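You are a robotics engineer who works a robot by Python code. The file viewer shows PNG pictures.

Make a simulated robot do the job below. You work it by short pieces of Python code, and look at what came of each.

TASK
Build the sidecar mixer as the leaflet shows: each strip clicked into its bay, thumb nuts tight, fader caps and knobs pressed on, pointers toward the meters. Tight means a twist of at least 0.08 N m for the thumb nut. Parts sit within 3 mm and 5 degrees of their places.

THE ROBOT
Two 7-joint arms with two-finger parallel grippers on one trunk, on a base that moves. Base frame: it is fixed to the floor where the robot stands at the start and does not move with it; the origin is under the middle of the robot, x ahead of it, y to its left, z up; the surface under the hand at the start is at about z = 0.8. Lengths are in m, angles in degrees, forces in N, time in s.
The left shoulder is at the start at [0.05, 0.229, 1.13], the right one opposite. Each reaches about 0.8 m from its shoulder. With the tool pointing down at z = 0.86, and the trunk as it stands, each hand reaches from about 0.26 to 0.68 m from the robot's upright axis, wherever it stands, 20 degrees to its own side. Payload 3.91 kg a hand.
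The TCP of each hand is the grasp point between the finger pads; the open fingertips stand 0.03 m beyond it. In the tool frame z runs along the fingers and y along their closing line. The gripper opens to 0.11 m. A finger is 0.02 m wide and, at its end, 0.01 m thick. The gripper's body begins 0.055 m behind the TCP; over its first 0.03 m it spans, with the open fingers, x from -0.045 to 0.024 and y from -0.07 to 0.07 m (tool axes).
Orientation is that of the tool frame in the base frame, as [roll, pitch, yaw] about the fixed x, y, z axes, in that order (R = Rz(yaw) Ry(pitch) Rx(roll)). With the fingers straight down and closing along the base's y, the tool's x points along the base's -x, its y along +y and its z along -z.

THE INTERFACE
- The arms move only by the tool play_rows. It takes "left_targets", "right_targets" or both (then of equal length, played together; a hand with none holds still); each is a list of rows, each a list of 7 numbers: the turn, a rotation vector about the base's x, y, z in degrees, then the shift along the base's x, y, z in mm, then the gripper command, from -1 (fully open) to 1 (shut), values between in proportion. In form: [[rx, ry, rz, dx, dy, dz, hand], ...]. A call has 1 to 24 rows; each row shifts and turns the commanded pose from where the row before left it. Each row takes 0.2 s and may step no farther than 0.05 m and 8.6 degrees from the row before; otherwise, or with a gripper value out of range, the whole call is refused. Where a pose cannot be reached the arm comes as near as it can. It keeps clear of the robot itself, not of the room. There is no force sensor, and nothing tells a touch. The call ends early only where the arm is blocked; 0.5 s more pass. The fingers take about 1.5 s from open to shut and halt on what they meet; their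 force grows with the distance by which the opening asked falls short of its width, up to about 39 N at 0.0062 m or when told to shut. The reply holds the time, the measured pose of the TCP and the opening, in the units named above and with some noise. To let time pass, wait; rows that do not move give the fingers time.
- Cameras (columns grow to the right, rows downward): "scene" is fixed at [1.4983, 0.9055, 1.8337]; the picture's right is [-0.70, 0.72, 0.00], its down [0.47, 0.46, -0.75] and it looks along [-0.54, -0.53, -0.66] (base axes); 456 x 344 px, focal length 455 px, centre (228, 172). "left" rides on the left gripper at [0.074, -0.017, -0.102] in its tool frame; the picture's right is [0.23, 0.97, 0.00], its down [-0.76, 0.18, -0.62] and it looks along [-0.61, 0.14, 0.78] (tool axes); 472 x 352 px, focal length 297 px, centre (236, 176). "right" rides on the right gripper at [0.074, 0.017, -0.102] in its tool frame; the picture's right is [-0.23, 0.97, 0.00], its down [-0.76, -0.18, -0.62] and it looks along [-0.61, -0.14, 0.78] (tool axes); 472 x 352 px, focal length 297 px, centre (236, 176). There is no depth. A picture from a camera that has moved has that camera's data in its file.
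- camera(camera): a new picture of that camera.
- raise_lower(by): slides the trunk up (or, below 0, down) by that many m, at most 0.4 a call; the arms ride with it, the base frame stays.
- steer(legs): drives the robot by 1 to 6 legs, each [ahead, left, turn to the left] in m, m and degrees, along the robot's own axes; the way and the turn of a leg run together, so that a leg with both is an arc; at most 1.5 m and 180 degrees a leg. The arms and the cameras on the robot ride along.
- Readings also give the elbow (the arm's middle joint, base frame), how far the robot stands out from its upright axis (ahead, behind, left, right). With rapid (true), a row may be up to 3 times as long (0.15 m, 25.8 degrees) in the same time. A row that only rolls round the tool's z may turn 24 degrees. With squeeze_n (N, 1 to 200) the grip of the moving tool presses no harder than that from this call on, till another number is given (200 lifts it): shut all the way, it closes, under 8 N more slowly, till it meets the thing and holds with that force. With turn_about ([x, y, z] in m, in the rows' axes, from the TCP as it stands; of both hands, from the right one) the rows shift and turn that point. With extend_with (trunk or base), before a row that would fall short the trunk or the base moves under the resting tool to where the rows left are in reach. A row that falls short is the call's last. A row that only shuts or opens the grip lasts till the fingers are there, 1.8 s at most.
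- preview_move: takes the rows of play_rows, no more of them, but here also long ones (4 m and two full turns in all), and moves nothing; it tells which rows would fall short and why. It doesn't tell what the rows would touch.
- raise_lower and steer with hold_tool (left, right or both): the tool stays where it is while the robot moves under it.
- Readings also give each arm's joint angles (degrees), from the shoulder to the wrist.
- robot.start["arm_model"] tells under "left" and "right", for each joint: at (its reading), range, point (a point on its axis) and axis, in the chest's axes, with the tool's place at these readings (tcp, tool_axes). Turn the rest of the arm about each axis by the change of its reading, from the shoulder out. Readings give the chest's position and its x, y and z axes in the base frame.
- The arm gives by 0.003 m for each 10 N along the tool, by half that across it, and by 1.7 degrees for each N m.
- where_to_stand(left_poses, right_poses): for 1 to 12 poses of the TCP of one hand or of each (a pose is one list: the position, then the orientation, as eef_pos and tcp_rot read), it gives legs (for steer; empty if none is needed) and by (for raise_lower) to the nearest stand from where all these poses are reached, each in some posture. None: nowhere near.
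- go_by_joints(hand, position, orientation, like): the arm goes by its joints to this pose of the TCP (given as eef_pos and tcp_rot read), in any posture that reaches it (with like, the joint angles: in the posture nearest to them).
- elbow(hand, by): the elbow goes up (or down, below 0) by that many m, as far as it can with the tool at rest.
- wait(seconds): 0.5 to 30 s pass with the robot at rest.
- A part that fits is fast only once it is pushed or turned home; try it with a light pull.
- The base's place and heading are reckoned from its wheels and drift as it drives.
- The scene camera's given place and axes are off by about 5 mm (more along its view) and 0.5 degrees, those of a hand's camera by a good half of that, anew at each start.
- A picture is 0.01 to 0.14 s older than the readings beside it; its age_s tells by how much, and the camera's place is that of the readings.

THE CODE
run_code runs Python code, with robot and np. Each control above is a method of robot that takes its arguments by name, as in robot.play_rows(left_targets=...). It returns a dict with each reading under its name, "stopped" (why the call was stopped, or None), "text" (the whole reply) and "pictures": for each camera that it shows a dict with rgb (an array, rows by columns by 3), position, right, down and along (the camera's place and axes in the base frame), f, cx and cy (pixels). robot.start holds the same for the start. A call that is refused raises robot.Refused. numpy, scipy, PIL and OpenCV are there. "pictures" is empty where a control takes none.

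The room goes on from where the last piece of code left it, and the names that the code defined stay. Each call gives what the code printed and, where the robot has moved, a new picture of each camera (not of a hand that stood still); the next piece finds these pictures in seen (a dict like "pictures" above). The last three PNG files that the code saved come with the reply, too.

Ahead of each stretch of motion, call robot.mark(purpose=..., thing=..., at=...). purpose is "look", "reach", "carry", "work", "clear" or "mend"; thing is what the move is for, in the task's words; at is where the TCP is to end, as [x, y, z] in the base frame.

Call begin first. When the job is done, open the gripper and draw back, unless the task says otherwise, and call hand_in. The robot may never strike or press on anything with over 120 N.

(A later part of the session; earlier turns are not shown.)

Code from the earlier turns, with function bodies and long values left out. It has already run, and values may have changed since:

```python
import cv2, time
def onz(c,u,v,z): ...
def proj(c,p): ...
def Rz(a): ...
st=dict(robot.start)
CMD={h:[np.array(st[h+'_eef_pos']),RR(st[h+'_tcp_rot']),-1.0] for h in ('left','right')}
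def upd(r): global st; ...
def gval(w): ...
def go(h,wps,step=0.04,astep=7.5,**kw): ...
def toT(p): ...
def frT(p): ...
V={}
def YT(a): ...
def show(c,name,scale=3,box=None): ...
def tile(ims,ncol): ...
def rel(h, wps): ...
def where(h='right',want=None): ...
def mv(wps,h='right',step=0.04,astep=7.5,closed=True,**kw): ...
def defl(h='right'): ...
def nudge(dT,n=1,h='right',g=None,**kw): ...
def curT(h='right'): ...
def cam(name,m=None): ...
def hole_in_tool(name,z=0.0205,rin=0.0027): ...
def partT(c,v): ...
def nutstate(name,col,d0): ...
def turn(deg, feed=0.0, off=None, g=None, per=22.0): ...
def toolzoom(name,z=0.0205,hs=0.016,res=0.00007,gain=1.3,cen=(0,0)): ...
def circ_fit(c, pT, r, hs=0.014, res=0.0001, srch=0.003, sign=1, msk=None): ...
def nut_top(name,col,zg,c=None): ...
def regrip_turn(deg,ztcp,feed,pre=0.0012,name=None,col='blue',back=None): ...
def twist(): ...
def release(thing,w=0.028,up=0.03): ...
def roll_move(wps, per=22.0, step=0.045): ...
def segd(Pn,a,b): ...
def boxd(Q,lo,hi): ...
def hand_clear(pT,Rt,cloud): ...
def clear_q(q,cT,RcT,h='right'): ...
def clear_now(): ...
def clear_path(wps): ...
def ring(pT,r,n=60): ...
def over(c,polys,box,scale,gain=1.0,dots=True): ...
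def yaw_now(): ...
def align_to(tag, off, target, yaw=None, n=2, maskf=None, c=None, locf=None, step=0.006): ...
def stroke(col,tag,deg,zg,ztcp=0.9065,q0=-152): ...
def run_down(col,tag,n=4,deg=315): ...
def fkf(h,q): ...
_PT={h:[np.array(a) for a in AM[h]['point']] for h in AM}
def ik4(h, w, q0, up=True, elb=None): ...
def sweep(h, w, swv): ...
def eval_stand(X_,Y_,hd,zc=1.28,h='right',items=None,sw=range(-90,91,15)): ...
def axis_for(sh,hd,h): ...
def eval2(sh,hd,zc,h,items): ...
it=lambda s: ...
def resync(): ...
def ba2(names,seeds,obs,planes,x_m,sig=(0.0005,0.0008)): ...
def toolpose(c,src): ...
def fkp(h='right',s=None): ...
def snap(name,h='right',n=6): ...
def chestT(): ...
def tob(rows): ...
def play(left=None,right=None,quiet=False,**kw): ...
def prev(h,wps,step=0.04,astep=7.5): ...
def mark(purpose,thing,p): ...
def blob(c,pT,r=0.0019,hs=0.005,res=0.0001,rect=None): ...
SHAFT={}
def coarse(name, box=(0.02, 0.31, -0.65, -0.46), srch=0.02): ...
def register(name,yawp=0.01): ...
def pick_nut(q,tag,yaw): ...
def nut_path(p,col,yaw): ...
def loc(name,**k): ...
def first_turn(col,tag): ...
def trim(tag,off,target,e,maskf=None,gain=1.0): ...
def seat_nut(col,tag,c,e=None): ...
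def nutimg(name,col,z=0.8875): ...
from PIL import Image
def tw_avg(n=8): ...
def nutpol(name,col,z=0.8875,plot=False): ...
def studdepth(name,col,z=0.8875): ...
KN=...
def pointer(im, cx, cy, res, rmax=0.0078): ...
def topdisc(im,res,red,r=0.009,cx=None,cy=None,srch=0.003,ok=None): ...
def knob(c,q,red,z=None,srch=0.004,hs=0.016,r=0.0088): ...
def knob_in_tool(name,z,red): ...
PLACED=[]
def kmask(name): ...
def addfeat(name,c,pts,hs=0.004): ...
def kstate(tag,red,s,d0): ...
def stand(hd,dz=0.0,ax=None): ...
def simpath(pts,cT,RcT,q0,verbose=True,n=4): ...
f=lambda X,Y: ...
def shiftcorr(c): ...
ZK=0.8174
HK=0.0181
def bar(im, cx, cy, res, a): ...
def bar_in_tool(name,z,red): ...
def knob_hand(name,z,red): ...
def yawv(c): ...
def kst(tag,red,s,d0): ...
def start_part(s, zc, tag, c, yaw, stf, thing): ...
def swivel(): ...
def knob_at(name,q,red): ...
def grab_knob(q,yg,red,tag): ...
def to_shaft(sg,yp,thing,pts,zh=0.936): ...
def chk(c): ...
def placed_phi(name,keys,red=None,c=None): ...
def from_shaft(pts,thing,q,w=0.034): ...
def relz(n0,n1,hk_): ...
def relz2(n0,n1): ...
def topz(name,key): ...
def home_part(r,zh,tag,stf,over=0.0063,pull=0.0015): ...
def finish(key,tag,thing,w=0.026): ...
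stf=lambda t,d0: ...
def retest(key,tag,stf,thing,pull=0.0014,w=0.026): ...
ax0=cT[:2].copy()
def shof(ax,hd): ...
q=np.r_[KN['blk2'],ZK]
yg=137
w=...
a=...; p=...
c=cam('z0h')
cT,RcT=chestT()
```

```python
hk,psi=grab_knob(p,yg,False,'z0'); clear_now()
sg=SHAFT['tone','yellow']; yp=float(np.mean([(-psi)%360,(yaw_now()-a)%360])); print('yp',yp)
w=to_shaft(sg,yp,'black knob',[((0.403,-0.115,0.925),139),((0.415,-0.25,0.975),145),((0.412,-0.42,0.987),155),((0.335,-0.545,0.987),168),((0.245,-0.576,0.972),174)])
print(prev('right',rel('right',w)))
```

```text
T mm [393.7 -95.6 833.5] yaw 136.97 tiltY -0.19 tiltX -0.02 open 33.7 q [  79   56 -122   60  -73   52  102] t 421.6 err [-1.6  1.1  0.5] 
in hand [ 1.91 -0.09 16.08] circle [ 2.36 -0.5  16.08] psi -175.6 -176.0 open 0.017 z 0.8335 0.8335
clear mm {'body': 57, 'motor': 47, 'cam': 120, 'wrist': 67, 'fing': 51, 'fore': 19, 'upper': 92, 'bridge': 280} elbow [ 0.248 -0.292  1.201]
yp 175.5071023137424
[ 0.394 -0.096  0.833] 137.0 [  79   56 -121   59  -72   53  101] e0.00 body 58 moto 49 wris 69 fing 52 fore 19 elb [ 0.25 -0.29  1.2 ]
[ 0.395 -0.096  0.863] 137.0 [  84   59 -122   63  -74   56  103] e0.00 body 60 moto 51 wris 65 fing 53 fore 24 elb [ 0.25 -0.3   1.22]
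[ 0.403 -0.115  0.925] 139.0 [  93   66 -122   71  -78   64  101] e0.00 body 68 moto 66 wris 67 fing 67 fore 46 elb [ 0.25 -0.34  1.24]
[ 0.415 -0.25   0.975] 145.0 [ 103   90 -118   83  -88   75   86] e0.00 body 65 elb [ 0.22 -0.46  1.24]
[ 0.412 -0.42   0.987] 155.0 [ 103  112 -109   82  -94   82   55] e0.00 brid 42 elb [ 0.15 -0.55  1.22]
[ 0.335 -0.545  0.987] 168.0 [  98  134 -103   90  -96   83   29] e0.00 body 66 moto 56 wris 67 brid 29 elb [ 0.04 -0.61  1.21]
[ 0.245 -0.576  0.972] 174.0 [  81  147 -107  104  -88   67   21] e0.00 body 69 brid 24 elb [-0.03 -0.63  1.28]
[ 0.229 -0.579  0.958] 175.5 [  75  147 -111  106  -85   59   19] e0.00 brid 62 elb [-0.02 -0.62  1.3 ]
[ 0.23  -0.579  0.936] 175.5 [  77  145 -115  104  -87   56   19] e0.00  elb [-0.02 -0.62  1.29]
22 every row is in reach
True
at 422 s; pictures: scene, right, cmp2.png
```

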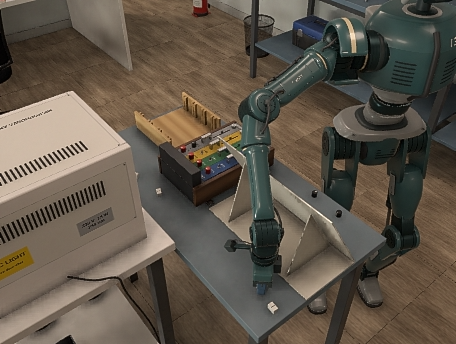

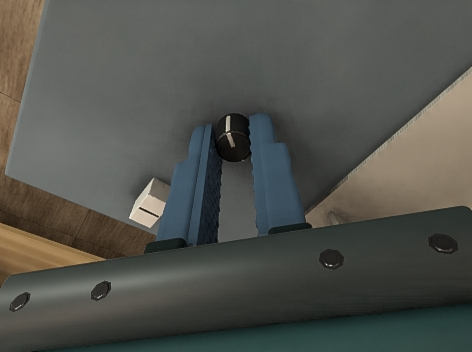

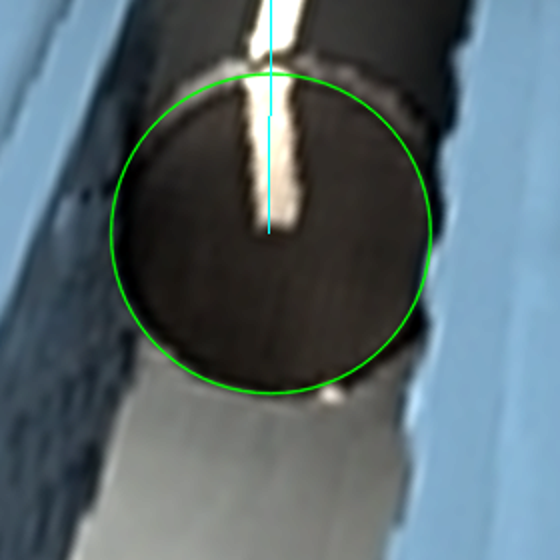

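```python
hk=np.array([0.0021,-0.00005,0.0161]); mv(w,rapid=True); clear_now()
snap('z1'); V['z1']['mask']=kmask('z1'); c=loc('z1',prior=0.002); print(np.round((partT(c,hk)-sg)*1000,1)); e_=chk(c)
h_,a2,k=knob_hand('z1',hk[2],False); print(np.round(h_*1000,2),a2,k['psi1']); stf=lambda t,d0: kst(t,False,sg,d0); ok=False
if np.abs(h_-hk).max()<0.0005 and c['n']>=6 and not st['stopped']:
    yp=(yp+(-a2)%360)/2
    r=start_part(sg,0.8882+HK,'z2',c,yp,stf,'black knob')
    if r: ok=home_part(r,0.8946,'z2',stf,pull=0.002); print(ok)
    if ok: finish(('tone','yellow'),'z2','black knob')
```

```text
T mm [ 231.4 -581.2  937.6] yaw 175.33 tiltY 0.38 tiltX 0.10 open 17.0 q [  70  143 -115  104  -80   51   18] t 427.3 err [ 1.4 -2.2  1.6] 
clear mm {'body': 100, 'motor': 139, 'cam': 166, 'wrist': 125, 'fing': 122, 'fore': 147, 'upper': 332, 'bridge': 72} elbow [ 0.001 -0.615  1.316]
z1 9 T [ 230.6 -581.2  937.2] d [-0.8  0.  -0.4] [-0.01  0.02 -0.07] res px 0.06
[ 2.5 -2.3 32.8]
   ('tone', 'blue') [ 0.19 -0.03]   ('tone', 'green') [ 0.17 -0.02]
[ 2.02 -0.02 16.1 ] -175.40062955963896 -175.55040578964554
z2a n 9 err mm [-0.28  0.34 -0.55] T mm [ 229.1 -578.8  923.7] yaw 175.86 tiltY -0.23 tiltX -0.18 open 17.0 q [  65  140 -118  104  -78   44   18] t 428.5 
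z2b n 9 top z 903.2 off [-0.2  0.1] in hand [-0.09 -0.01] phi -0.2 defl [-1.   0.3  0.1] 
z2c n 6 top z 894.7 off [0.2 0.3] in hand [-0.07  0.06] phi 0.5 defl [-0.6  0.7  6.8] 
z2d n 7 top z 894.9 off [0.2 0.1] in hand [-0.08  0.  ] phi -0.1 defl [-1.   0.2 -1.2] 
  rise 0.20
True
  hand sprang [-0.24  1.64  1.99]
z2o ('tone', 'yellow') n 7 top z 894.80 side 0.08 tan 0.63 phi 0.7
z2o ('tone', 'yellow') phi 0.7 (centre-based -0.0, 1.2) bar end [ 0.85 -0.04]
at 432 s; pictures: scene, right
```

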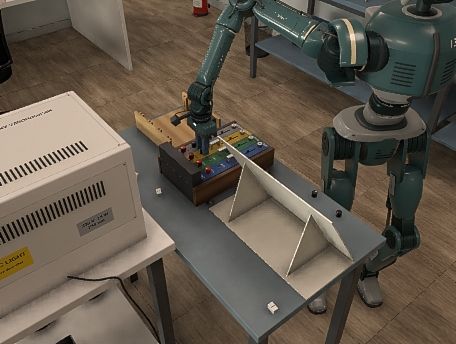

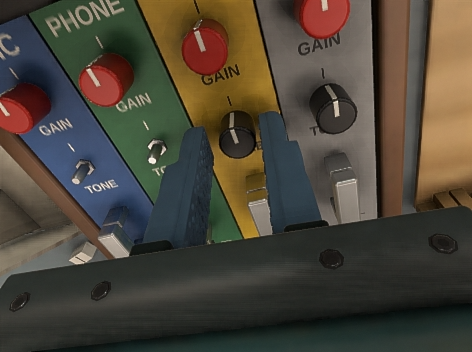

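```python
mark('reach','black knob',frT((*KN['blk0'],0.833))); p=curT()
mv([dict(p=frT(p+[0,-0.001,0.03]),step=0.015),dict(p=frT((0.2,-0.565,0.962)),R=YT(185),g=gval(0.034),step=0.03)])
r=upd(robot.steer(legs=[[0,0,-31.0]],hold_tool='right')); resync(); print(r['stopped'],r['robot x, y, heading']); where(); clear_now()
snap('s3'); V['s3']['mask']=kmask('s3'); register('s3'); V['s3']['mask']=kmask('s3'); c=loc('s3'); chk(c); print(swivel())
```

```text
T mm [ 200.  -565.9  962.2] yaw -175.08 tiltY -0.10 tiltX -0.10 open 34.0 q [  48  143 -114  114  -68   34    6] t 433.7 err [-0.  -0.9  0.2] 
None [0.2296, 0.4105, 21.6]
T mm [ 201.1 -564.4  962.3] yaw -175.01 tiltY 0.15 tiltX -0.25 open 34.0 q [ 34 107 -64 114 -88  59  33] t 438.4 
clear mm {'body': 87, 'motor': 132, 'cam': 138, 'wrist': 121, 'fing': 106, 'fore': 154, 'upper': 386, 'bridge': 101} elbow [-0.013 -0.704  1.308]
coarse [1.2582 2.1847 0.    ]
s3 15 T [ 202.4 -562.1  962.2] d [ 1.2  2.4 -0.1] [-0.04  0.02  0.13] res px 0.08
s3 15 T [ 202.4 -562.1  962.2] d [ 1.2  2.4 -0.1] [-0.04  0.02  0.13] res px 0.08
chest in table frame [-0.277  -0.2426  1.2421] heading 28.35
s3 16 T [ 202.4 -562.1  962.2] d [ 0.  -0.  -0.1] [-0.04  0.02  0.01] res px 0.08
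   ('tone', 'blue') [ 0.14 -0.02]   ('tone', 'green') [0.04 0.03]
61.28763034593109
at 438 s; pictures: scene, right, left
```

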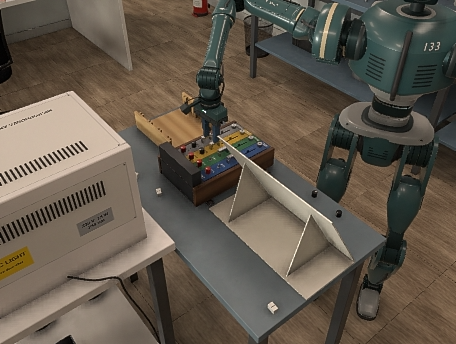

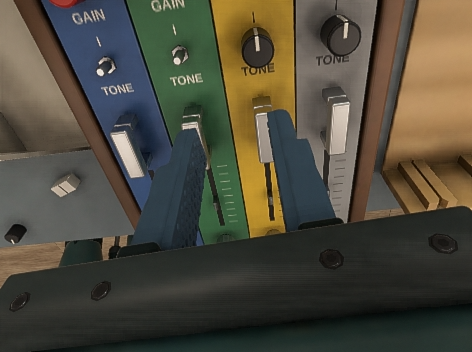

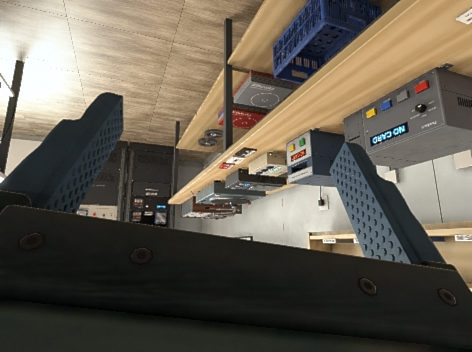

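```python
q=np.r_[KN['blk0'],ZK]; yg=267
pts=[((0.135,-0.51,0.955),228),((0.10,-0.38,0.945),258),((0.05,-0.28,0.915),267),((q[0],q[1],0.885),267)]
cT,RcT=chestT(); qq=simpath([(curT(),185)]+pts+[((q[0],q[1],0.833),267)],cT,RcT,st['right_joint angles'])
w=[dict(p=frT(a),R=YT(y),astep=8.4,step=0.04) for a,y in pts]; print(prev('right',rel('right',w)))
```

```text
[ 0.202 -0.562  0.962] 185 [ 34 107 -64 114 -87  58  33] e0.00  elb [-0.01 -0.7   1.31]
[ 0.135 -0.51   0.955] 228 [ 32 110 -66 131 -98  55   8] e0.00 cam 54 elb [-0.02 -0.7   1.32]
[ 0.1   -0.38   0.945] 258 [  35   83  -60  139 -113   79    7] e0.00 body 64 cam 50 fing 43 elb [ 0.06 -0.67  1.2 ]
[ 0.05  -0.28   0.915] 267 [  38   55  -68  137 -126   94   16] e0.00 fing 57 elb [ 0.1  -0.58  1.09]
[ 0.025 -0.254  0.885] 267 [  35   47  -73  133 -133   95   19] e0.00  elb [ 0.1  -0.55  1.06]
[ 0.025 -0.254  0.833] 267 [  31   46  -76  126 -139   88   17] e0.00 fing 67 elb [ 0.08 -0.55  1.05]
15 every row is in reach
True
at 438 s; pictures: scene
```

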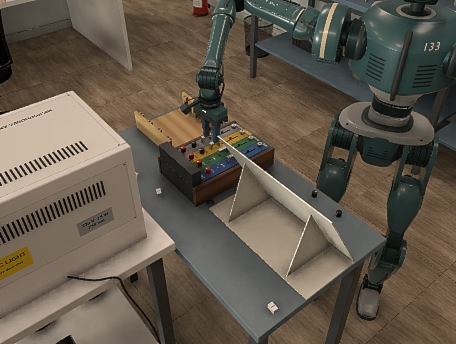

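```python
mv(w); o=clear_now(); snap('aa0h'); p,a,o_=knob_at('aa0h',q,False)
if st['right_elbow'][2]>1.0 and not st['stopped']:
    hk,psi=grab_knob(p,yg,False,'aa0'); clear_now()
    sg=SHAFT['tone','blue']; yp=float(np.mean([(-psi)%360,(yaw_now()-a)%360])); print('yp',yp)
    w=to_shaft(sg,yp,'black knob',[((0.05,-0.28,0.905),255),((0.10,-0.37,0.945),200),((0.125,-0.49,0.958),135),((0.21,-0.51,0.962),104)])
    print(prev('right',rel('right',w)))
```

```text
T mm [  24.1 -252.   882.9] yaw -92.97 tiltY 0.02 tiltX -0.31 open 34.0 q [  32   46  -70  132 -134   96   18] t 441.9 err [-1.3  1.5 -2.1] 
clear mm {'body': 107, 'motor': 143, 'cam': 144, 'wrist': 144, 'fing': 84, 'fore': 155, 'upper': 161, 'bridge': 294} elbow [ 0.087 -0.545  1.055]
aa0h knob [  25.7 -252.4  817.4] circle diff [-0.2  0.3] inl 0.97 phi 165.9 166.4
T mm [  26.8 -253.1  836.1] yaw -92.98 tiltY 0.08 tiltX 0.42 open 34.0 q [  29   46  -73  126 -140   88   15] t 443.0 err [ 1.1 -0.7  3.1] 
in hand [-0.35 -0.02 18.74] circle [ 0.12 -0.08 18.74] psi -103.1 -104.0 open 0.0168 z 0.8361 0.8362
clear mm {'body': 80, 'motor': 116, 'cam': 118, 'wrist': 117, 'fing': 66, 'fore': 150, 'upper': 168, 'bridge': 290} elbow [ 0.076 -0.551  1.047]
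yp 102.09462049238428
[ 0.027 -0.253  0.836] -93.0 [  29   46  -73  126 -140   89   15] e0.00 fing 66 elb [ 0.08 -0.55  1.05]
[ 0.028 -0.253  0.866] -93.0 [  31   47  -71  130 -136   93   16] e0.00 fing 66 elb [ 0.08 -0.55  1.05]
[ 0.05  -0.28   0.905] -105.0 [  32   54  -63  135 -129   95   25] e0.00  elb [ 0.09 -0.58  1.08]
[ 0.1   -0.37   0.945] -160.0 [  25   79  -49  138 -114   83   65] e0.00 cam 51 fing 63 elb [ 0.06 -0.66  1.18]
[ 0.125 -0.49   0.958] -225.0 [  26  109  -60  134 -101   55  107] e0.00 cam 51 fing 50 elb [-0.01 -0.7   1.32]
[ 0.21  -0.51   0.962] -256.0 [ 28 100 -53 116 -92  64 124] e0.00 body 44 moto 53 fing 53 brid 66 elb [ 0.01 -0.7   1.28]
[ 0.229 -0.487  0.958] -257.9 [ 30  93 -50 112 -95  70 128] e0.00 body 32 moto 23 wris 42 fing 49 brid 47 elb [ 0.03 -0.69  1.25]
[ 0.23  -0.487  0.936] -257.9 [ 28  91 -52 111 -98  68 128] e0.00 body 33 moto 19 wris 35 fing 50 brid 46 elb [ 0.04 -0.69  1.24]
19 every row is in reach
True
at 444 s; pictures: scene, right, cmp2.png
```

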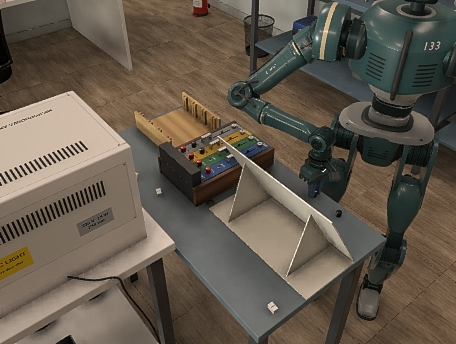

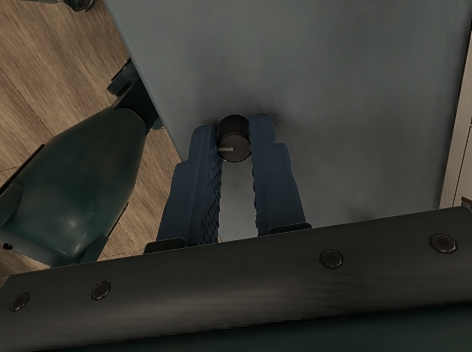

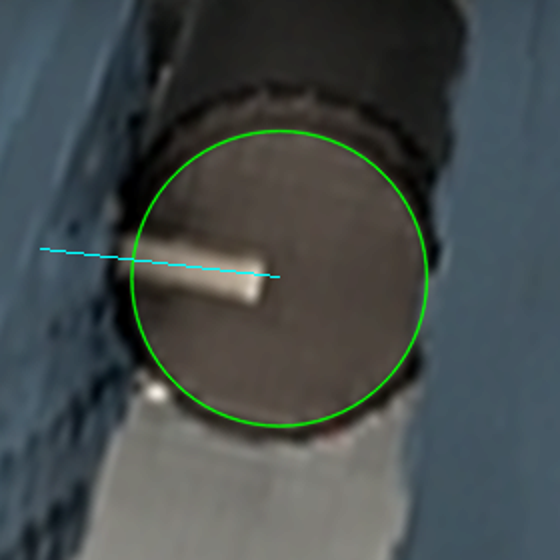

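```python
hk=np.array([-0.0002,0.0,0.0187]); w[-1]['p']=frT((sg[0],sg[1],0.938)); mv(w,rapid=True); clear_now()
snap('aa1'); V['aa1']['mask']=kmask('aa1'); c=loc('aa1',prior=0.002); print(np.round((partT(c,hk)-sg)*1000,1)); e_=chk(c)
h_,a2,k=knob_hand('aa1',hk[2],False); print(np.round(h_*1000,2),a2,k['psi1'],k['p']); stf=lambda t,d0: kst(t,False,sg,d0); ok=False
if np.abs(h_-hk).max()<0.0005 and c['n']>=6 and not st['stopped']:
    yp=(yp+(-a2)%360)/2
    r=start_part(sg,0.8882+HK,'aa2',c,yp,stf,'black knob')
    if r: ok=home_part(r,0.8946,'aa2',stf,pull=0.0018); print(ok)
    if ok: finish(('tone','blue'),'aa2','black knob')
```

```text
T mm [ 230.3 -487.4  936.6] yaw 102.06 tiltY -0.06 tiltX -0.26 open 16.6 q [ 22  92 -45 111 -97  68 128] t 448.0 err [ 0.3 -0.4 -1.4] 
clear mm {'body': 34, 'motor': 18, 'cam': 100, 'wrist': 34, 'fing': 51, 'fore': 72, 'upper': 345, 'bridge': 46} elbow [ 0.036 -0.685  1.24 ]
aa1 16 T [ 230.3 -488.2  936.4] d [-0.1 -0.8 -0.2] [ 0.01  0.03 -0.06] res px 0.11
[ 0.2 -1.1 29.5]
   ('tone', 'green') [-0.04 -0.09]
[ 0.2  -0.07 18.7 ] -98.67692988277969 -98.61460061460627 [0.001  0.0003 0.0187]
aa2a n 14 err mm [-0.25 -0.43  0.85] T mm [ 229.5 -487.2  928.3] yaw 100.70 tiltY -0.05 tiltX -0.21 open 16.6 q [ 22  91 -46 110 -98  68 130] t 448.8 
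aa2b n 14 top z 902.6 off [-0.1  0.1] in hand [ 0.43 -0.06] phi 2.2 defl [ 0.2  0.6 -1.2] 
aa2c n 13 top z 894.2 off [-0.1  0.3] in hand [ 0.45 -0.07] phi 2.8 defl [-0.   0.4  5.6] 
aa2d n 13 top z 894.5 off [0.1 0.3] in hand [ 0.48 -0.06] phi 3.2 defl [ 0.5  0.1 -2.2] 
  rise 0.28
True
  hand sprang [-0.91  0.59  1.09]
aa2o ('tone', 'blue') n 13 top z 894.49 side 0.19 tan 0.64 phi 1.2
aa2o ('tone', 'blue') phi 1.2 (centre-based -0.3, 1.6) bar end [ 1.18 -0.08]
at 453 s; pictures: scene, right
```

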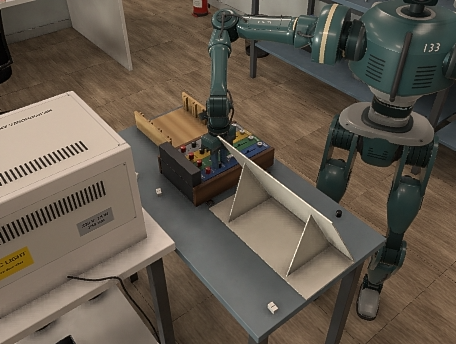

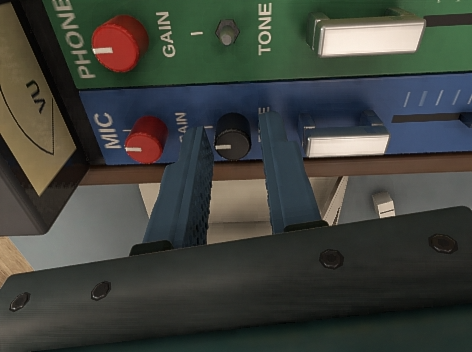

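```python
ims=placed_phi('aa2o',[('gain','blue'),('gain','green'),('tone','blue')])+placed_phi('aa1',[('gain','blue')])+placed_phi('x1',[('gain','green'),('gain','yellow'),('gain','grey')])+placed_phi('z2o',[('tone','grey')])
Image.fromarray(tile(ims,4)).resize((1686,843)).save('cmp2.png')
q=np.r_[KN['blk4'],ZK]; yg=178
w=from_shaft([((0.21,-0.51,0.962),104),((0.122,-0.49,0.958),135),((0.095,-0.35,0.945),160),((0.055,-0.21,0.92),175),((q[0],q[1],0.885),yg)],'black knob',q)
for x in w: x['astep']=8.4
print(prev('right',rel('right',w)))
```

```text
aa2o ('gain', 'blue') phi -4.4 (centre-based -7.4, -4.1) bar end [ 1.32 -0.35]
aa2o ('gain', 'green') phi 0.0 (centre-based 1.1, 0.2) bar end [1.19 0.08]
aa2o ('tone', 'blue') phi 1.2 (centre-based -0.3, 1.6) bar end [ 1.18 -0.08]
aa1 ('gain', 'blue') phi -9.0 (centre-based -6.5, -8.5) bar end [ 1.33 -0.02]
x1 ('gain', 'green') phi 0.7 (centre-based 2.5, 0.2) bar end [1.15 0.17]
x1 ('gain', 'yellow') phi -0.5 (centre-based 1.1, -0.9) bar end [1.   0.12]
x1 ('gain', 'grey') phi -0.1 (centre-based 1.9, -0.4) bar end [0.82 0.16]
z2o ('tone', 'grey') phi 0.1 (centre-based -0.5, 0.6) bar end [ 0.81 -0.04]
[ 0.229 -0.486  0.914] 100.3 [  21   89  -46  109 -100   67  130] e0.00 body 37 moto 18 wris 30 fing 54 fore 62 brid 47 elb [ 0.04 -0.68  1.23]
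[ 0.229 -0.486  0.942] 100.3 [ 22  92 -44 112 -97  69 130] e0.00 body 34 moto 18 wris 31 fing 51 fore 65 brid 47 elb [ 0.03 -0.69  1.24]
[ 0.21  -0.51   0.962] 104.0 [ 23 102 -48 116 -91  63 123] e0.00 body 38 moto 26 wris 45 fing 55 brid 52 elb [ 0.01 -0.69  1.29]
[ 0.122 -0.49   0.958] 135.0 [ 21 111 -56 135 -99  53 108] e0.00 body 45 moto 67 fing 53 elb [-0.01 -0.69  1.33]
[ 0.095 -0.35   0.945] 160.0 [  29   73  -50  139 -115   88  108] e0.00 cam 66 fing 50 elb [ 0.07 -0.65  1.15]
[ 0.055 -0.21   0.92 ] 175.0 [  39   39  -64  128 -126  104  108] e0.00  elb [ 0.11 -0.5   1.05]
[ 0.031 -0.151  0.885] 178.0 [  40   27  -70  117 -133  102  108] e0.00  elb [ 0.1  -0.44  1.02]
18 every row is in reach
True
at 453 s; pictures: scene, cmp2.png
```

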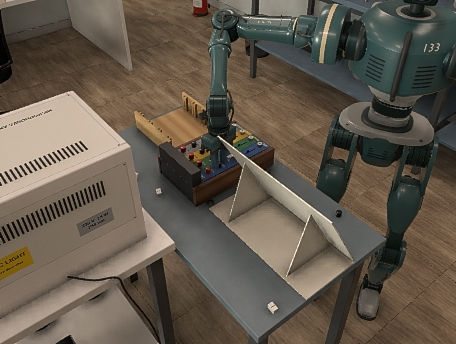

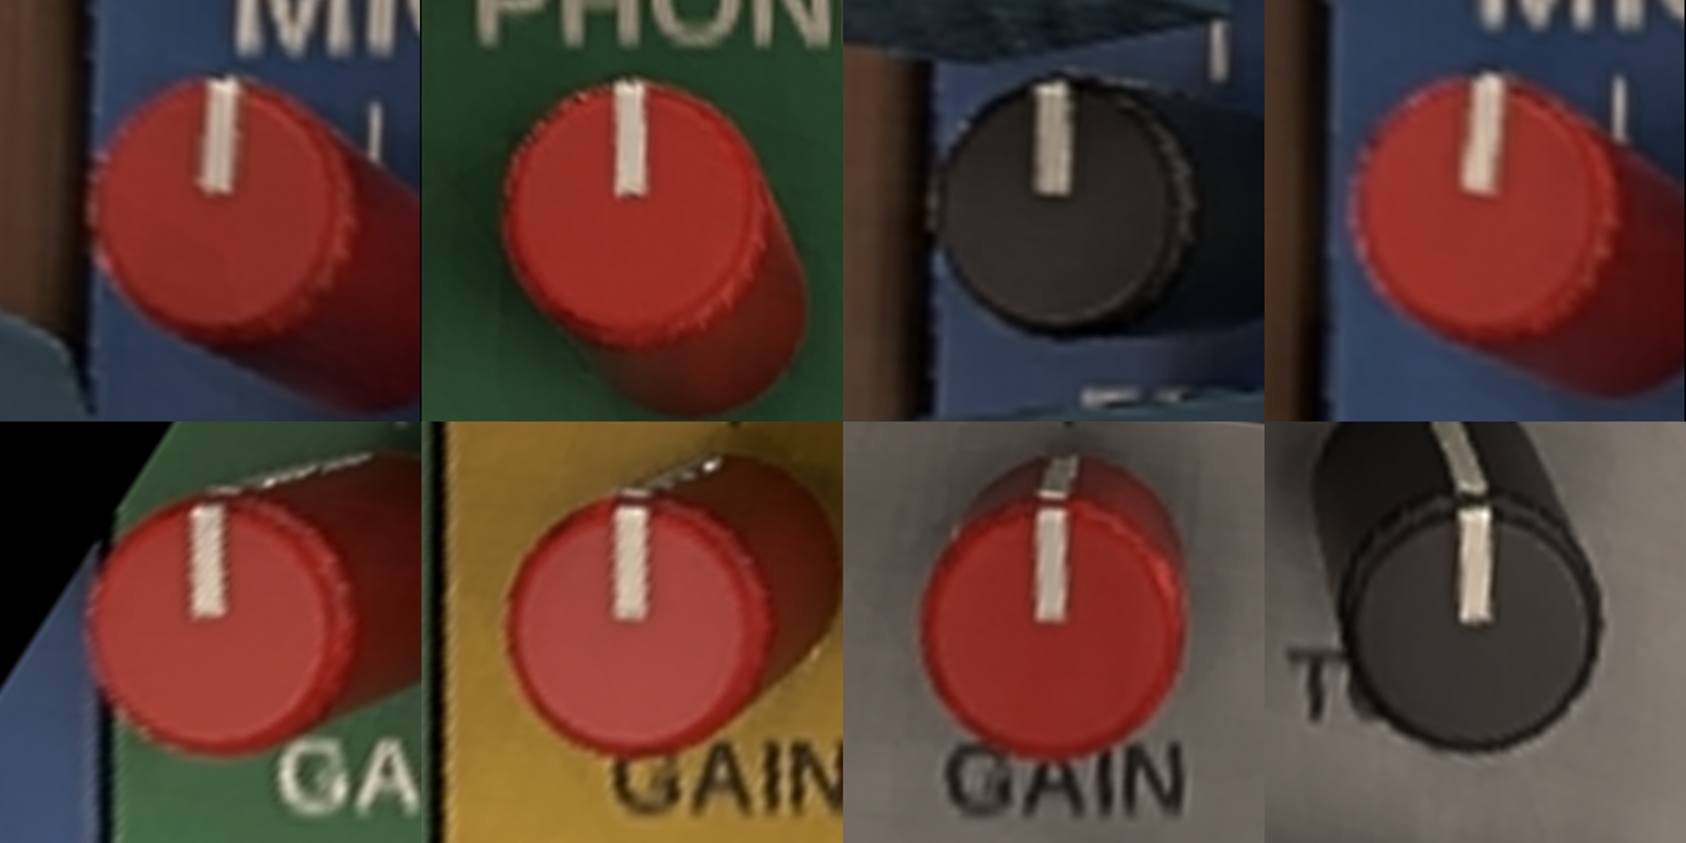

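```python
ims=[]
for n in ['l2b','l2c','l2d','l2e','v3','v11','z2o','s3','aa1','aa2a','aa2b','aa2c','aa2d','aa2o']:
    try:
        cc=loc(n,verbose=False); u=proj(cc,frT((*SHAFT['gain','blue'][:2],0.8946)))
        if not(10<u[0]<462 and 10<u[1]<342): print(n,'out of view'); continue
        im=placed_phi(n,[('gain','blue')],c=cc)[0].copy(); cv2.line(im,(140,0),(140,280),(0,255,255),1); cv2.putText(im,n,(3,16),0,0.6,(255,255,0),1); ims.append(im)
    except Exception as e: print(n,e)
Image.fromarray(tile(ims,5)).save('cmp2.png')
```

```text
l2b ('gain', 'blue') phi 95.7 (centre-based 58.5, 20.8) bar end [ 5.09 -6.03]
l2c ('gain', 'blue') phi -0.7 (centre-based -1.5, -0.4) bar end [ 1.25 -0.08]
l2d ('gain', 'blue') phi -0.1 (centre-based -1.1, 0.2) bar end [ 1.32 -0.08]
l2e ('gain', 'blue') phi -0.4 (centre-based -1.5, -0.3) bar end [ 1.33 -0.1 ]
v3 ('gain', 'blue') phi -4.6 (centre-based -7.8, -6.2) bar end [ 1.54 -0.35]
v11 ('gain', 'blue') phi -7.8 (centre-based -6.1, -8.7) bar end [ 1.61 -0.06]
z2o ('gain', 'blue') phi -10.0 (centre-based -7.7, -11.2) bar end [ 1.42 -0.05]
s3 out of view
aa1 ('gain', 'blue') phi -9.0 (centre-based -6.5, -8.5) bar end [ 1.33 -0.02]
aa2a ('gain', 'blue') phi -8.6 (centre-based -7.3, -8.0) bar end [ 1.41 -0.11]
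aa2b ('gain', 'blue') phi -4.2 (centre-based -6.8, -4.0) bar end [ 1.4  -0.32]
aa2c ('gain', 'blue') phi -6.7 (centre-based -6.9, -7.2) bar end [ 1.37 -0.18]
aa2d ('gain', 'blue') phi -6.4 (centre-based -7.5, -6.7) bar end [ 1.33 -0.23]
aa2o ('gain', 'blue') phi -4.4 (centre-based -7.4, -4.1) bar end [ 1.32 -0.35]
at 453 s; pictures: cmp2.png
```

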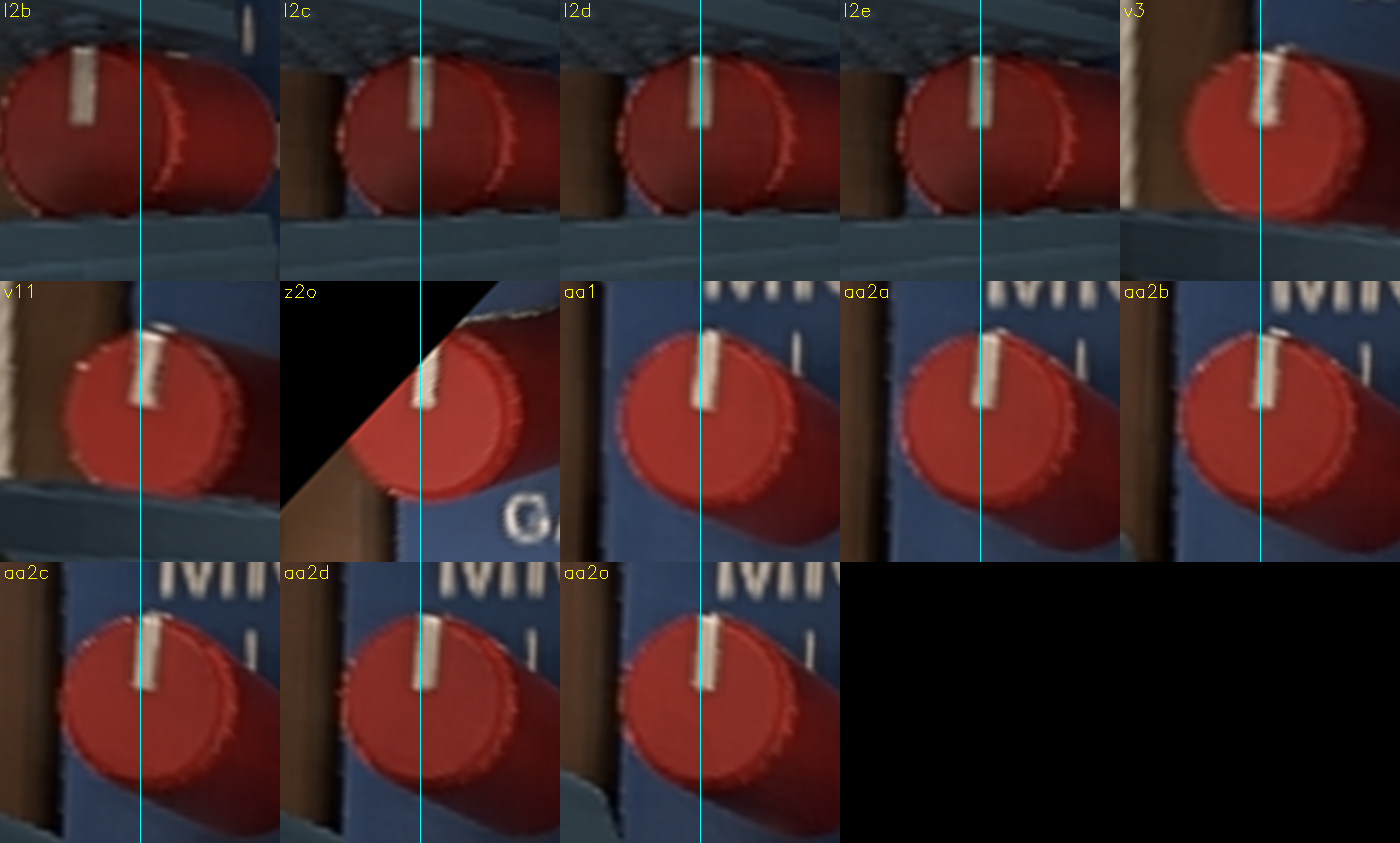

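```python
sg=SHAFT['gain','blue']; mark('mend','red knob',frT((sg[0],sg[1],0.9105))); p=curT()
mv([dict(p=frT(p+[0,0,0.022]),step=0.012),dict(p=frT((sg[0],sg[1],0.936)),R=YT(95),step=0.025)])
snap('ab0'); V['ab0']['mask']=kmask('ab0'); c=loc('ab0',prior=0.002); placed_phi('ab0',[('gain','blue'),('tone','blue')])
PLACED.remove(('gain','blue'))
c,e=align_to('ab1',np.zeros(3),np.r_[sg[:2],0.9105],yaw=95,c=c,maskf=kmask,step=0.012); placed_phi('ab1',[('gain','blue'),('tone','blue')]); topz('ab1',('gain','blue'))
```

```text
T mm [ 272.6 -487.7  935.8] yaw 95.13 tiltY 0.39 tiltX 0.53 open 25.9 q [ 26  84 -42 101 -98  75 128] t 453.9 err [-0.3 -0.5 -0.2] 
ab0 9 T [ 272.8 -487.7  935.5] d [ 0.2  0.  -0.2] [ 0.01  0.   -0.11] res px 0.06
ab0 ('gain', 'blue') phi -5.4 (centre-based -7.2, -5.9) bar end [ 1.42 -0.27]
ab0 ('tone', 'blue') phi -1.5 (centre-based -0.1, 0.1) bar end [1.33 0.07]
ab1 n 9 err mm [ 0.07 -1.61 -0.57] T mm [ 273.  -488.5  909.9] yaw 95.13 tiltY -0.44 tiltX -0.14 open 25.9 q [  24   82  -43   99 -101   72  129] t 454.9 
ab1 ('gain', 'blue') phi -4.3 (centre-based -10.4, -4.6) bar end [ 1.44 -0.58]
ab1 ('tone', 'blue') phi 0.6 (centre-based -1.7, 0.7) bar end [ 1.42 -0.16]
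ab1 ('gain', 'blue') n 9 top z 893.86 side 0.53 tan 0.69 phi -4.3
at 455 s; pictures: scene, right
```

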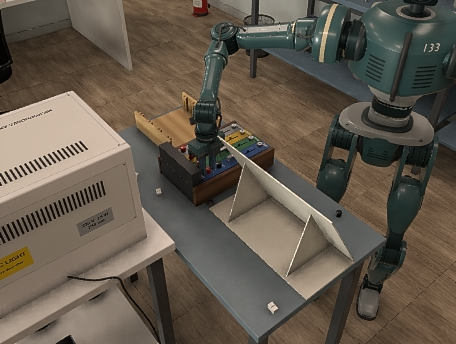

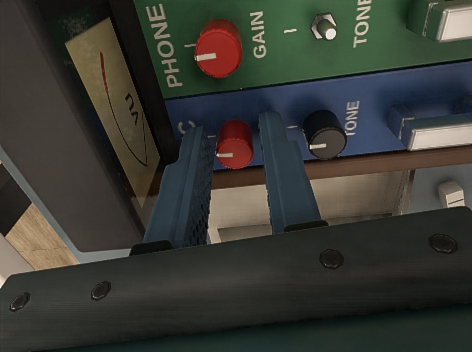

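```python
go('right',[dict(g=1.0,n=1)],quiet=True,squeeze_n=200); snap('ab2'); V['ab2']['mask']=kmask('ab2'); c=loc('ab2')
h_,a,k=knob_hand('ab2',toT(c['tp'][0])[2]-0.8943,True); hk=h_.copy(); print(np.round(hk*1000,2),a,yawv(c)+a); d0=defl(); stf=lambda t,d0: kst(t,True,sg,d0)
nudge((0,0,0.002),3); pt,df,sl=stf('ab3',d0); relz('ab2','ab3',hk)
```

```text
ab2 9 T [ 273.1 -488.7  910.1] d [-0.1 -0.1 -0. ] [ 0.02  0.03 -0.04] res px 0.14
[-1.42 -0.09 15.79] -99.21281283173812 -4.172531489712355
ab3 n 9 top z 894.4 off [ 0.3 -0.2] in hand [ 0.02 -0.  ] phi -3.9 defl [ 0.   0.1 -1.9] 
ab2 -> ab3 79 knob moved [ 0.03 -0.    0.02] rot [-0.    0.07  0.01] res 0.01
at 456 s; pictures: scene, right
```

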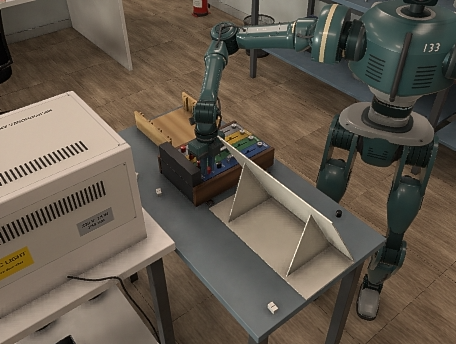

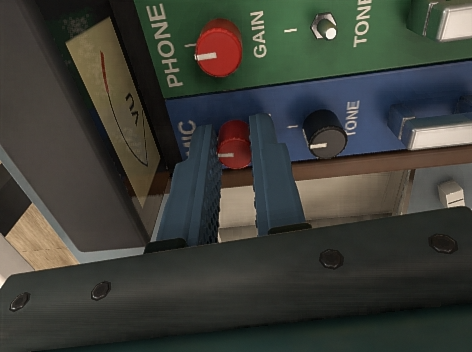

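```python
nudge((0,0,0.0007),2); pt,df,sl=stf('ab4',d0); relz('ab3','ab4',hk)
if pt[2]<0.895:
    nudge((0,0,0.0008),2); pt,df,sl=stf('ab5',d0); relz('ab4','ab5',hk)
```

```text
ab4 n 9 top z 894.3 off [ 0.3 -0.1] in hand [-0.03 -0.01] phi -4.6 defl [ 0.1 -0.3 -2.3] 
ab3 -> ab4 78 knob moved [0.02 0.   0.02] rot [0.   0.05 0.01] res 0.01
ab5 n 9 top z 897.5 off [0.6 0.1] in hand [-0.04 -0.02] phi -4.7 defl [0.5 0.3 0.6] 
ab4 -> ab5 70 knob moved [0.32 0.23 3.29] rot [ 0.05 -0.04 -0.  ] res 0.06
at 458 s; pictures: scene, right
```

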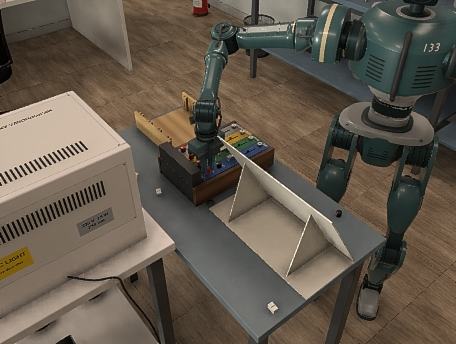

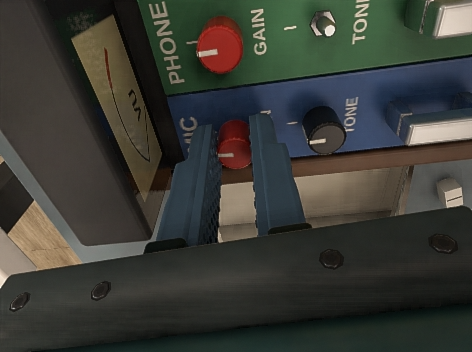

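```python
p,R,g=CMD['right']; go('right',[dict(p=p+[0,0,0.0062],R=Rz(5.5)@R,n=3)],quiet=True); pt,df,sl=stf('ab6b',d0)
if pt[2]>0.9025:
    ok=home_part((pt,df+np.array([0,0,0.0]),d0),0.8945,'ab6',stf,over=0.0066,pull=0.0018); print(ok)
    if ok: finish(('gain','blue'),'ab6','red knob',w=0.028); placed_phi('ab6o',[('tone','blue'),('gain','green')])
```

```text
ab6b n 10 top z 904.2 off [0.6 0.2] in hand [-0.01 -0.05] phi 0.5 defl [0.6 0.4 0.3] 
ab6c n 10 top z 894.6 off [ 0.3 -0.1] in hand [0.12 0.05] phi 2.1 defl [0.5 0.3 6.6] 
ab6d n 9 top z 894.7 off [ 0.4 -0.2] in hand [0.11 0.02] phi 2.1 defl [ 0.8  0.5 -1.3] 
  rise 0.11
True
  hand sprang [0.57 0.85 2.86]
ab6o ('gain', 'blue') n 10 top z 894.74 side 0.26 tan 0.66 phi -1.3
ab6o ('gain', 'blue') phi -1.3 (centre-based 0.0, -1.8) bar end [1.26 0.08]
ab6o ('tone', 'blue') phi 0.7 (centre-based -0.2, 0.8) bar end [ 1.22 -0.05]
ab6o ('gain', 'green') phi 0.1 (centre-based 0.5, -0.8) bar end [1.03 0.04]
at 461 s; pictures: scene, right
```

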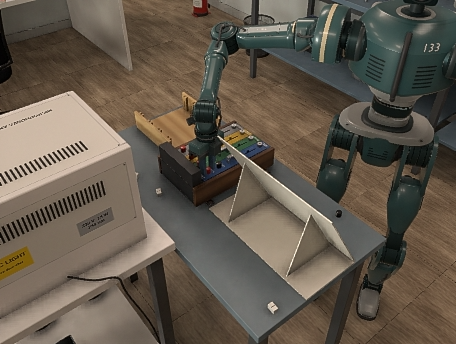

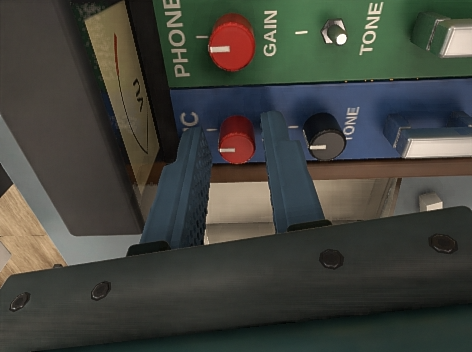

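```python
q=np.r_[KN['blk4'],ZK]; yg=178
w=from_shaft([((0.262,-0.503,0.96),102),((0.20,-0.512,0.962),106),((0.122,-0.49,0.958),135),((0.095,-0.35,0.945),160),((0.055,-0.21,0.92),175),((q[0],q[1],0.885),yg)],'black knob',q)
for x in w: x['astep']=8.4
if prev('right',rel('right',w)):
    mv(w); o=clear_now(); snap('ac0h'); p,a,o_=knob_at('ac0h',q,False)
    cT,RcT=chestT(); simpath([(curT(),yg),((p[0],p[1],0.833),yg)],cT,RcT,st['right_joint angles'])
```

```text
[ 0.274 -0.488  0.914] 100.6 [  24   82  -43   99 -101   73  123] e0.00 body 47 moto 26 wris 28 fing 64 fore 45 brid 3 elb [ 0.05 -0.67  1.19]
[ 0.274 -0.488  0.942] 100.6 [ 26  84 -41 101 -98  76 123] e0.00 body 44 moto 22 wris 28 fing 61 fore 49 brid 3 elb [ 0.05 -0.68  1.21]
[ 0.262 -0.503  0.96 ] 102.0 [ 25  90 -42 104 -94  74 121] e0.00 body 47 moto 25 wris 32 fing 64 fore 68 brid 7 elb [ 0.04 -0.68  1.24]
[ 0.2   -0.512  0.962] 106.0 [ 23 104 -50 118 -91  61 122] e0.00 body 51 moto 37 wris 51 fing 69 brid 30 elb [ 0.01 -0.69  1.3 ]
[ 0.122 -0.49   0.958] 135.0 [  21  111  -56  135 -100   53  108] e0.00 body 48 fing 55 elb [-0.   -0.69  1.33]
[ 0.095 -0.35   0.945] 160.0 [  29   73  -51  139 -115   88  108] e0.00 cam 66 fing 50 elb [ 0.07 -0.65  1.15]
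[ 0.055 -0.21   0.92 ] 175.0 [  39   39  -64  128 -126  104  109] e0.00  elb [ 0.11 -0.5   1.05]
[ 0.031 -0.151  0.885] 178.0 [  40   27  -71  117 -133  102  108] e0.00  elb [ 0.1  -0.44  1.03]
20 every row is in reach
T mm [  30.8 -150.7  882.8] yaw 177.71 tiltY -0.02 tiltX -0.17 open 33.6 q [  39   27  -71  116 -133  102  108] t 466.0 err [-0.2  0.3 -2.2] 
clear mm {'body': 134, 'motor': 157, 'cam': 84, 'wrist': 138, 'fing': 102, 'fore': 111, 'upper': 97, 'bridge': 327} elbow [ 0.096 -0.441  1.027]
ac0h knob [  31.6 -145.8  817.4] circle diff [ 0.3 -1.1] inl 0.73 phi -15.9 -16.4
[ 0.031 -0.151  0.883] 178 [  39   27  -71  116 -133  101  108] e0.00  elb [ 0.1  -0.44  1.03]
[ 0.032 -0.146  0.833] 178 [  36   26  -74  109 -138   94  105] e0.00 cam 58 elb [ 0.08 -0.44  1.02]
at 466 s; pictures: scene, right
```

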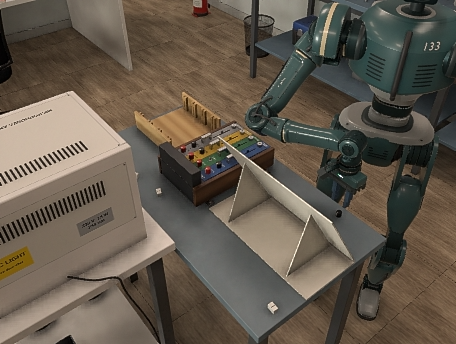

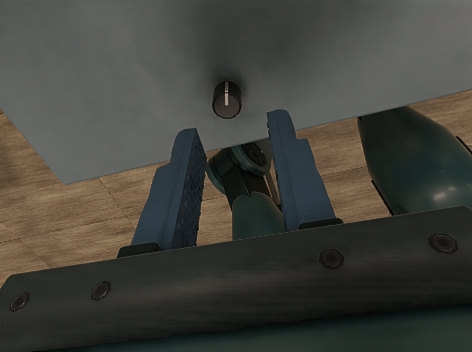

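```python
yg=169
hk,psi=grab_knob(p,yg,False,'ac0'); clear_now()
sg=SHAFT['tone','green']; yp=float(np.mean([(-psi)%360,(yaw_now()-a)%360])); print('yp',yp)
w=to_shaft(sg,yp,'black knob',[((0.055,-0.2,0.91),170),((0.092,-0.35,0.945),172),((0.12,-0.5,0.958),177),((0.205,-0.538,0.962),183)],zh=0.937)
print(prev('right',rel('right',w)))
```

```text
T mm [  32.3 -145.8  833.9] yaw 169.42 tiltY -0.23 tiltX 0.10 open 33.6 q [  35   26  -72  109 -139   95  112] t 467.2 err [ 0.7 -0.1  0.9] 
in hand [-1.17 -0.14 16.53] circle [-0.87 -0.1  16.53] psi 176.4 175.5 open 0.0171 z 0.8339 0.834
clear mm {'body': 101, 'motor': 129, 'cam': 61, 'wrist': 112, 'fing': 83, 'fore': 119, 'upper': 105, 'bridge': 321} elbow [ 0.079 -0.443  1.011]
yp 184.48210815520042
[ 0.032 -0.146  0.834] 169.4 [  35   25  -72  109 -139   95  112] e0.00 cam 60 elb [ 0.08 -0.44  1.01]
[ 0.033 -0.146  0.864] 169.4 [  37   26  -70  113 -136  100  114] e0.00 cam 63 elb [ 0.09 -0.44  1.02]
[ 0.055 -0.2    0.91 ] 170.0 [  38   36  -65  124 -129  103  112] e0.00  elb [ 0.1  -0.49  1.04]
[ 0.092 -0.35   0.945] 172.0 [  31   74  -54  139 -116   87   97] e0.00 cam 64 elb [ 0.07 -0.65  1.16]
[ 0.12  -0.5    0.958] 177.0 [  29  110  -64  134 -101   54   64] e0.00 cam 57 fing 67 elb [-0.02 -0.7   1.33]
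[ 0.205 -0.538  0.962] 183.0 [ 31 104 -59 115 -90  60  40] e0.00 body 62 fing 68 elb [-0.  -0.7  1.3]
[ 0.229 -0.533  0.958] 184.5 [ 31  99 -56 110 -90  64  37] e0.00 body 50 elb [ 0.01 -0.7   1.28]
[ 0.23  -0.533  0.937] 184.5 [ 30  97 -58 108 -93  62  37] e0.00 body 49 elb [ 0.02 -0.69  1.27]
18 every row is in reach
True
at 468 s; pictures: scene, right, cmp2.png
```

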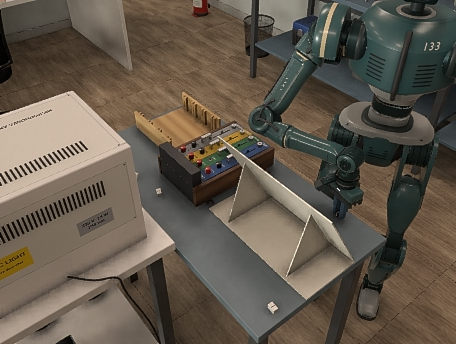

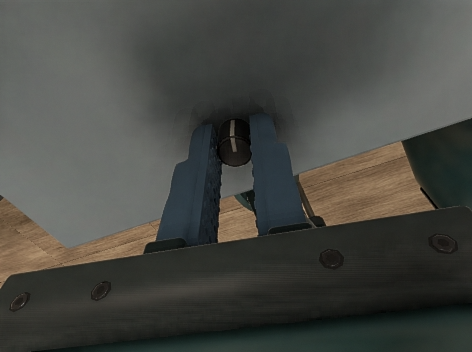

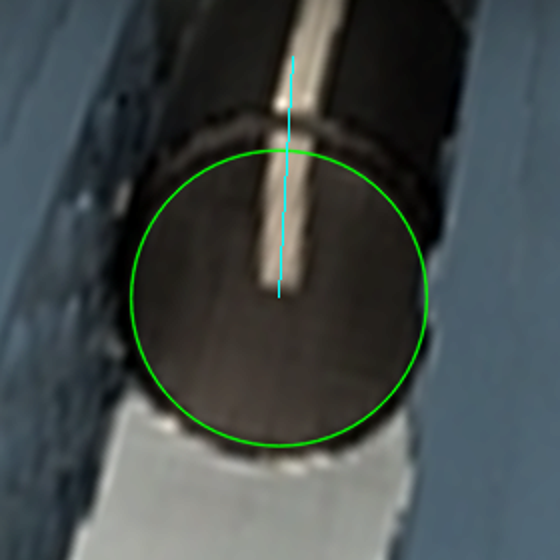

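```python
hk=np.array([-0.001,-0.0001,0.0165]); mv(w,rapid=True); clear_now()
snap('ac1'); V['ac1']['mask']=kmask('ac1'); c=loc('ac1',prior=0.002); print(np.round((partT(c,hk)-sg)*1000,1))
h_,a2,k=knob_hand('ac1',hk[2],False); print(np.round(h_*1000,2),a2,k['psi1'],k['p']); stf=lambda t,d0: kst(t,False,sg,d0); ok=False
if np.abs(h_-hk).max()<0.0005 and c['n']>=6 and not st['stopped']:
    yp=(2*yp+(-a2)%360)/3
    r=start_part(sg,0.8882+HK,'ac2',c,yp,stf,'black knob')
    if r: ok=home_part(r,0.8946,'ac2',stf,pull=0.0017); print(ok)
    if ok: finish(('tone','green'),'ac2','black knob',w=0.028)
```

```text
T mm [ 229.  -534.3  937.5] yaw -175.71 tiltY 0.28 tiltX -0.18 open 17.1 q [ 28  98 -56 108 -92  62  38] t 472.1 err [-1.  -1.3  0.5] 
clear mm {'body': 51, 'motor': 93, 'cam': 112, 'wrist': 80, 'fing': 76, 'fore': 109, 'upper': 366, 'bridge': 75} elbow [ 0.019 -0.695  1.272]
ac1 6 T [ 228.1 -533.9  937.5] d [-1.   0.5 -0. ] [-0.03 -0.02  0.01] res px 0.59
[-3.  -0.9 32.8]
[-1.14 -0.16 16.5 ] 175.54401767618765 175.21585392094988 [-0.0003 -0.0008  0.0165]
ac2a n 5 err mm [ 0.76  0.71 -0.65] T mm [ 232.4 -532.5  924.6] yaw -175.71 tiltY 0.00 tiltX 0.22 open 17.1 q [ 27  96 -56 107 -93  60  37] t 473.0 
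  trim 6 [ 0.19 -0.22 -0.47]
ac2b n 4 top z 903.4 off [-0.2  0.1] in hand [-0.13 -0.05] phi 0.0 defl [-0.1  0.2  0.8] 
ac2c n 5 top z 894.1 off [-0.3  0.1] in hand [-0.14 -0.07] phi -0.3 defl [-0.3  0.8  6.3] 
ac2d n 3 top z 894.2 off [-0.3  0.2] in hand [-0.15 -0.09] phi -0.8 defl [-0.2  0.7 -1.4] 
  rise 0.09
True
  hand sprang [1.17 0.71 1.44]
ac2o ('tone', 'green') n 4 top z 896.01 side 0.00 tan 0.68 phi 0.5
ac2o ('tone', 'green') phi 0.5 (centre-based 2.0, -0.9) bar end [0.05 0.15]
at 477 s; pictures: scene, right
```

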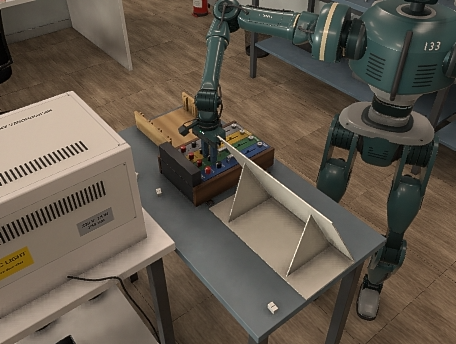

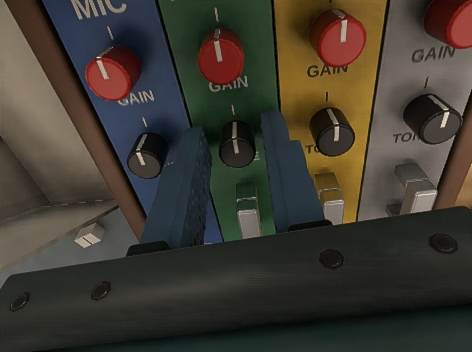

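```python
keys=[(k,c_) for k in ('gain','tone') for c_ in ('blue','green','yellow','grey') if (k,c_)!=('gain','grey')]
ims=placed_phi('ac2o',keys); Image.fromarray(tile(ims,4)).resize((1686,843)).save('cmp2.png')
for n in ('ac2c','ac2d'): placed_phi(n,[('gain','green'),('tone','green'),('tone','yellow')])
relz('ac2c','ac2d',hk); relz('ac2d','ac2o',hk)
```

```text
ac2o ('gain', 'blue') phi -0.3 (centre-based 4.7, -0.6) bar end [0.68 0.42]
ac2o ('gain', 'green') phi -0.1 (centre-based 3.0, -0.1) bar end [0.39 0.25]
ac2o ('gain', 'yellow') phi -2.0 (centre-based -1.1, -1.2) bar end [0.22 0.06]
ac2o ('tone', 'blue') phi 0.2 (centre-based 6.2, 0.5) bar end [0.26 0.5 ]
ac2o ('tone', 'green') phi 0.5 (centre-based 2.0, -0.9) bar end [0.05 0.15]
ac2o ('tone', 'yellow') phi 1.7 (centre-based -0.3, 2.7) bar end [-0.27 -0.17]
ac2o ('tone', 'grey') phi -0.8 (centre-based -4.1, -0.5) bar end [-0.35 -0.27]
ac2c ('gain', 'green') phi 0.4 (centre-based 1.6, -0.1) bar end [0.98 0.1 ]
ac2c ('tone', 'green') phi 0.1 (centre-based 0.8, -0.7) bar end [0.91 0.07]
ac2c ('tone', 'yellow') phi 1.8 (centre-based 0.7, 1.2) bar end [ 0.58 -0.07]
ac2d ('gain', 'green') phi 0.1 (centre-based 1.7, -0.4) bar end [0.93 0.14]
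ac2d ('tone', 'green') phi -0.9 (centre-based 1.3, -1.1) bar end [0.85 0.17]
ac2d ('tone', 'yellow') phi 1.6 (centre-based 1.2, 1.2) bar end [ 0.45 -0.02]
ac2c -> ac2d 57 knob moved [ 0.01 -0.06  0.01] rot [0.1  0.08 0.06] res 0.05
ac2d -> ac2o 58 knob moved [1.52 0.72 0.89] rot [ 0.02 -0.01  0.03] res 0.06
at 477 s; pictures: cmp2.png
```

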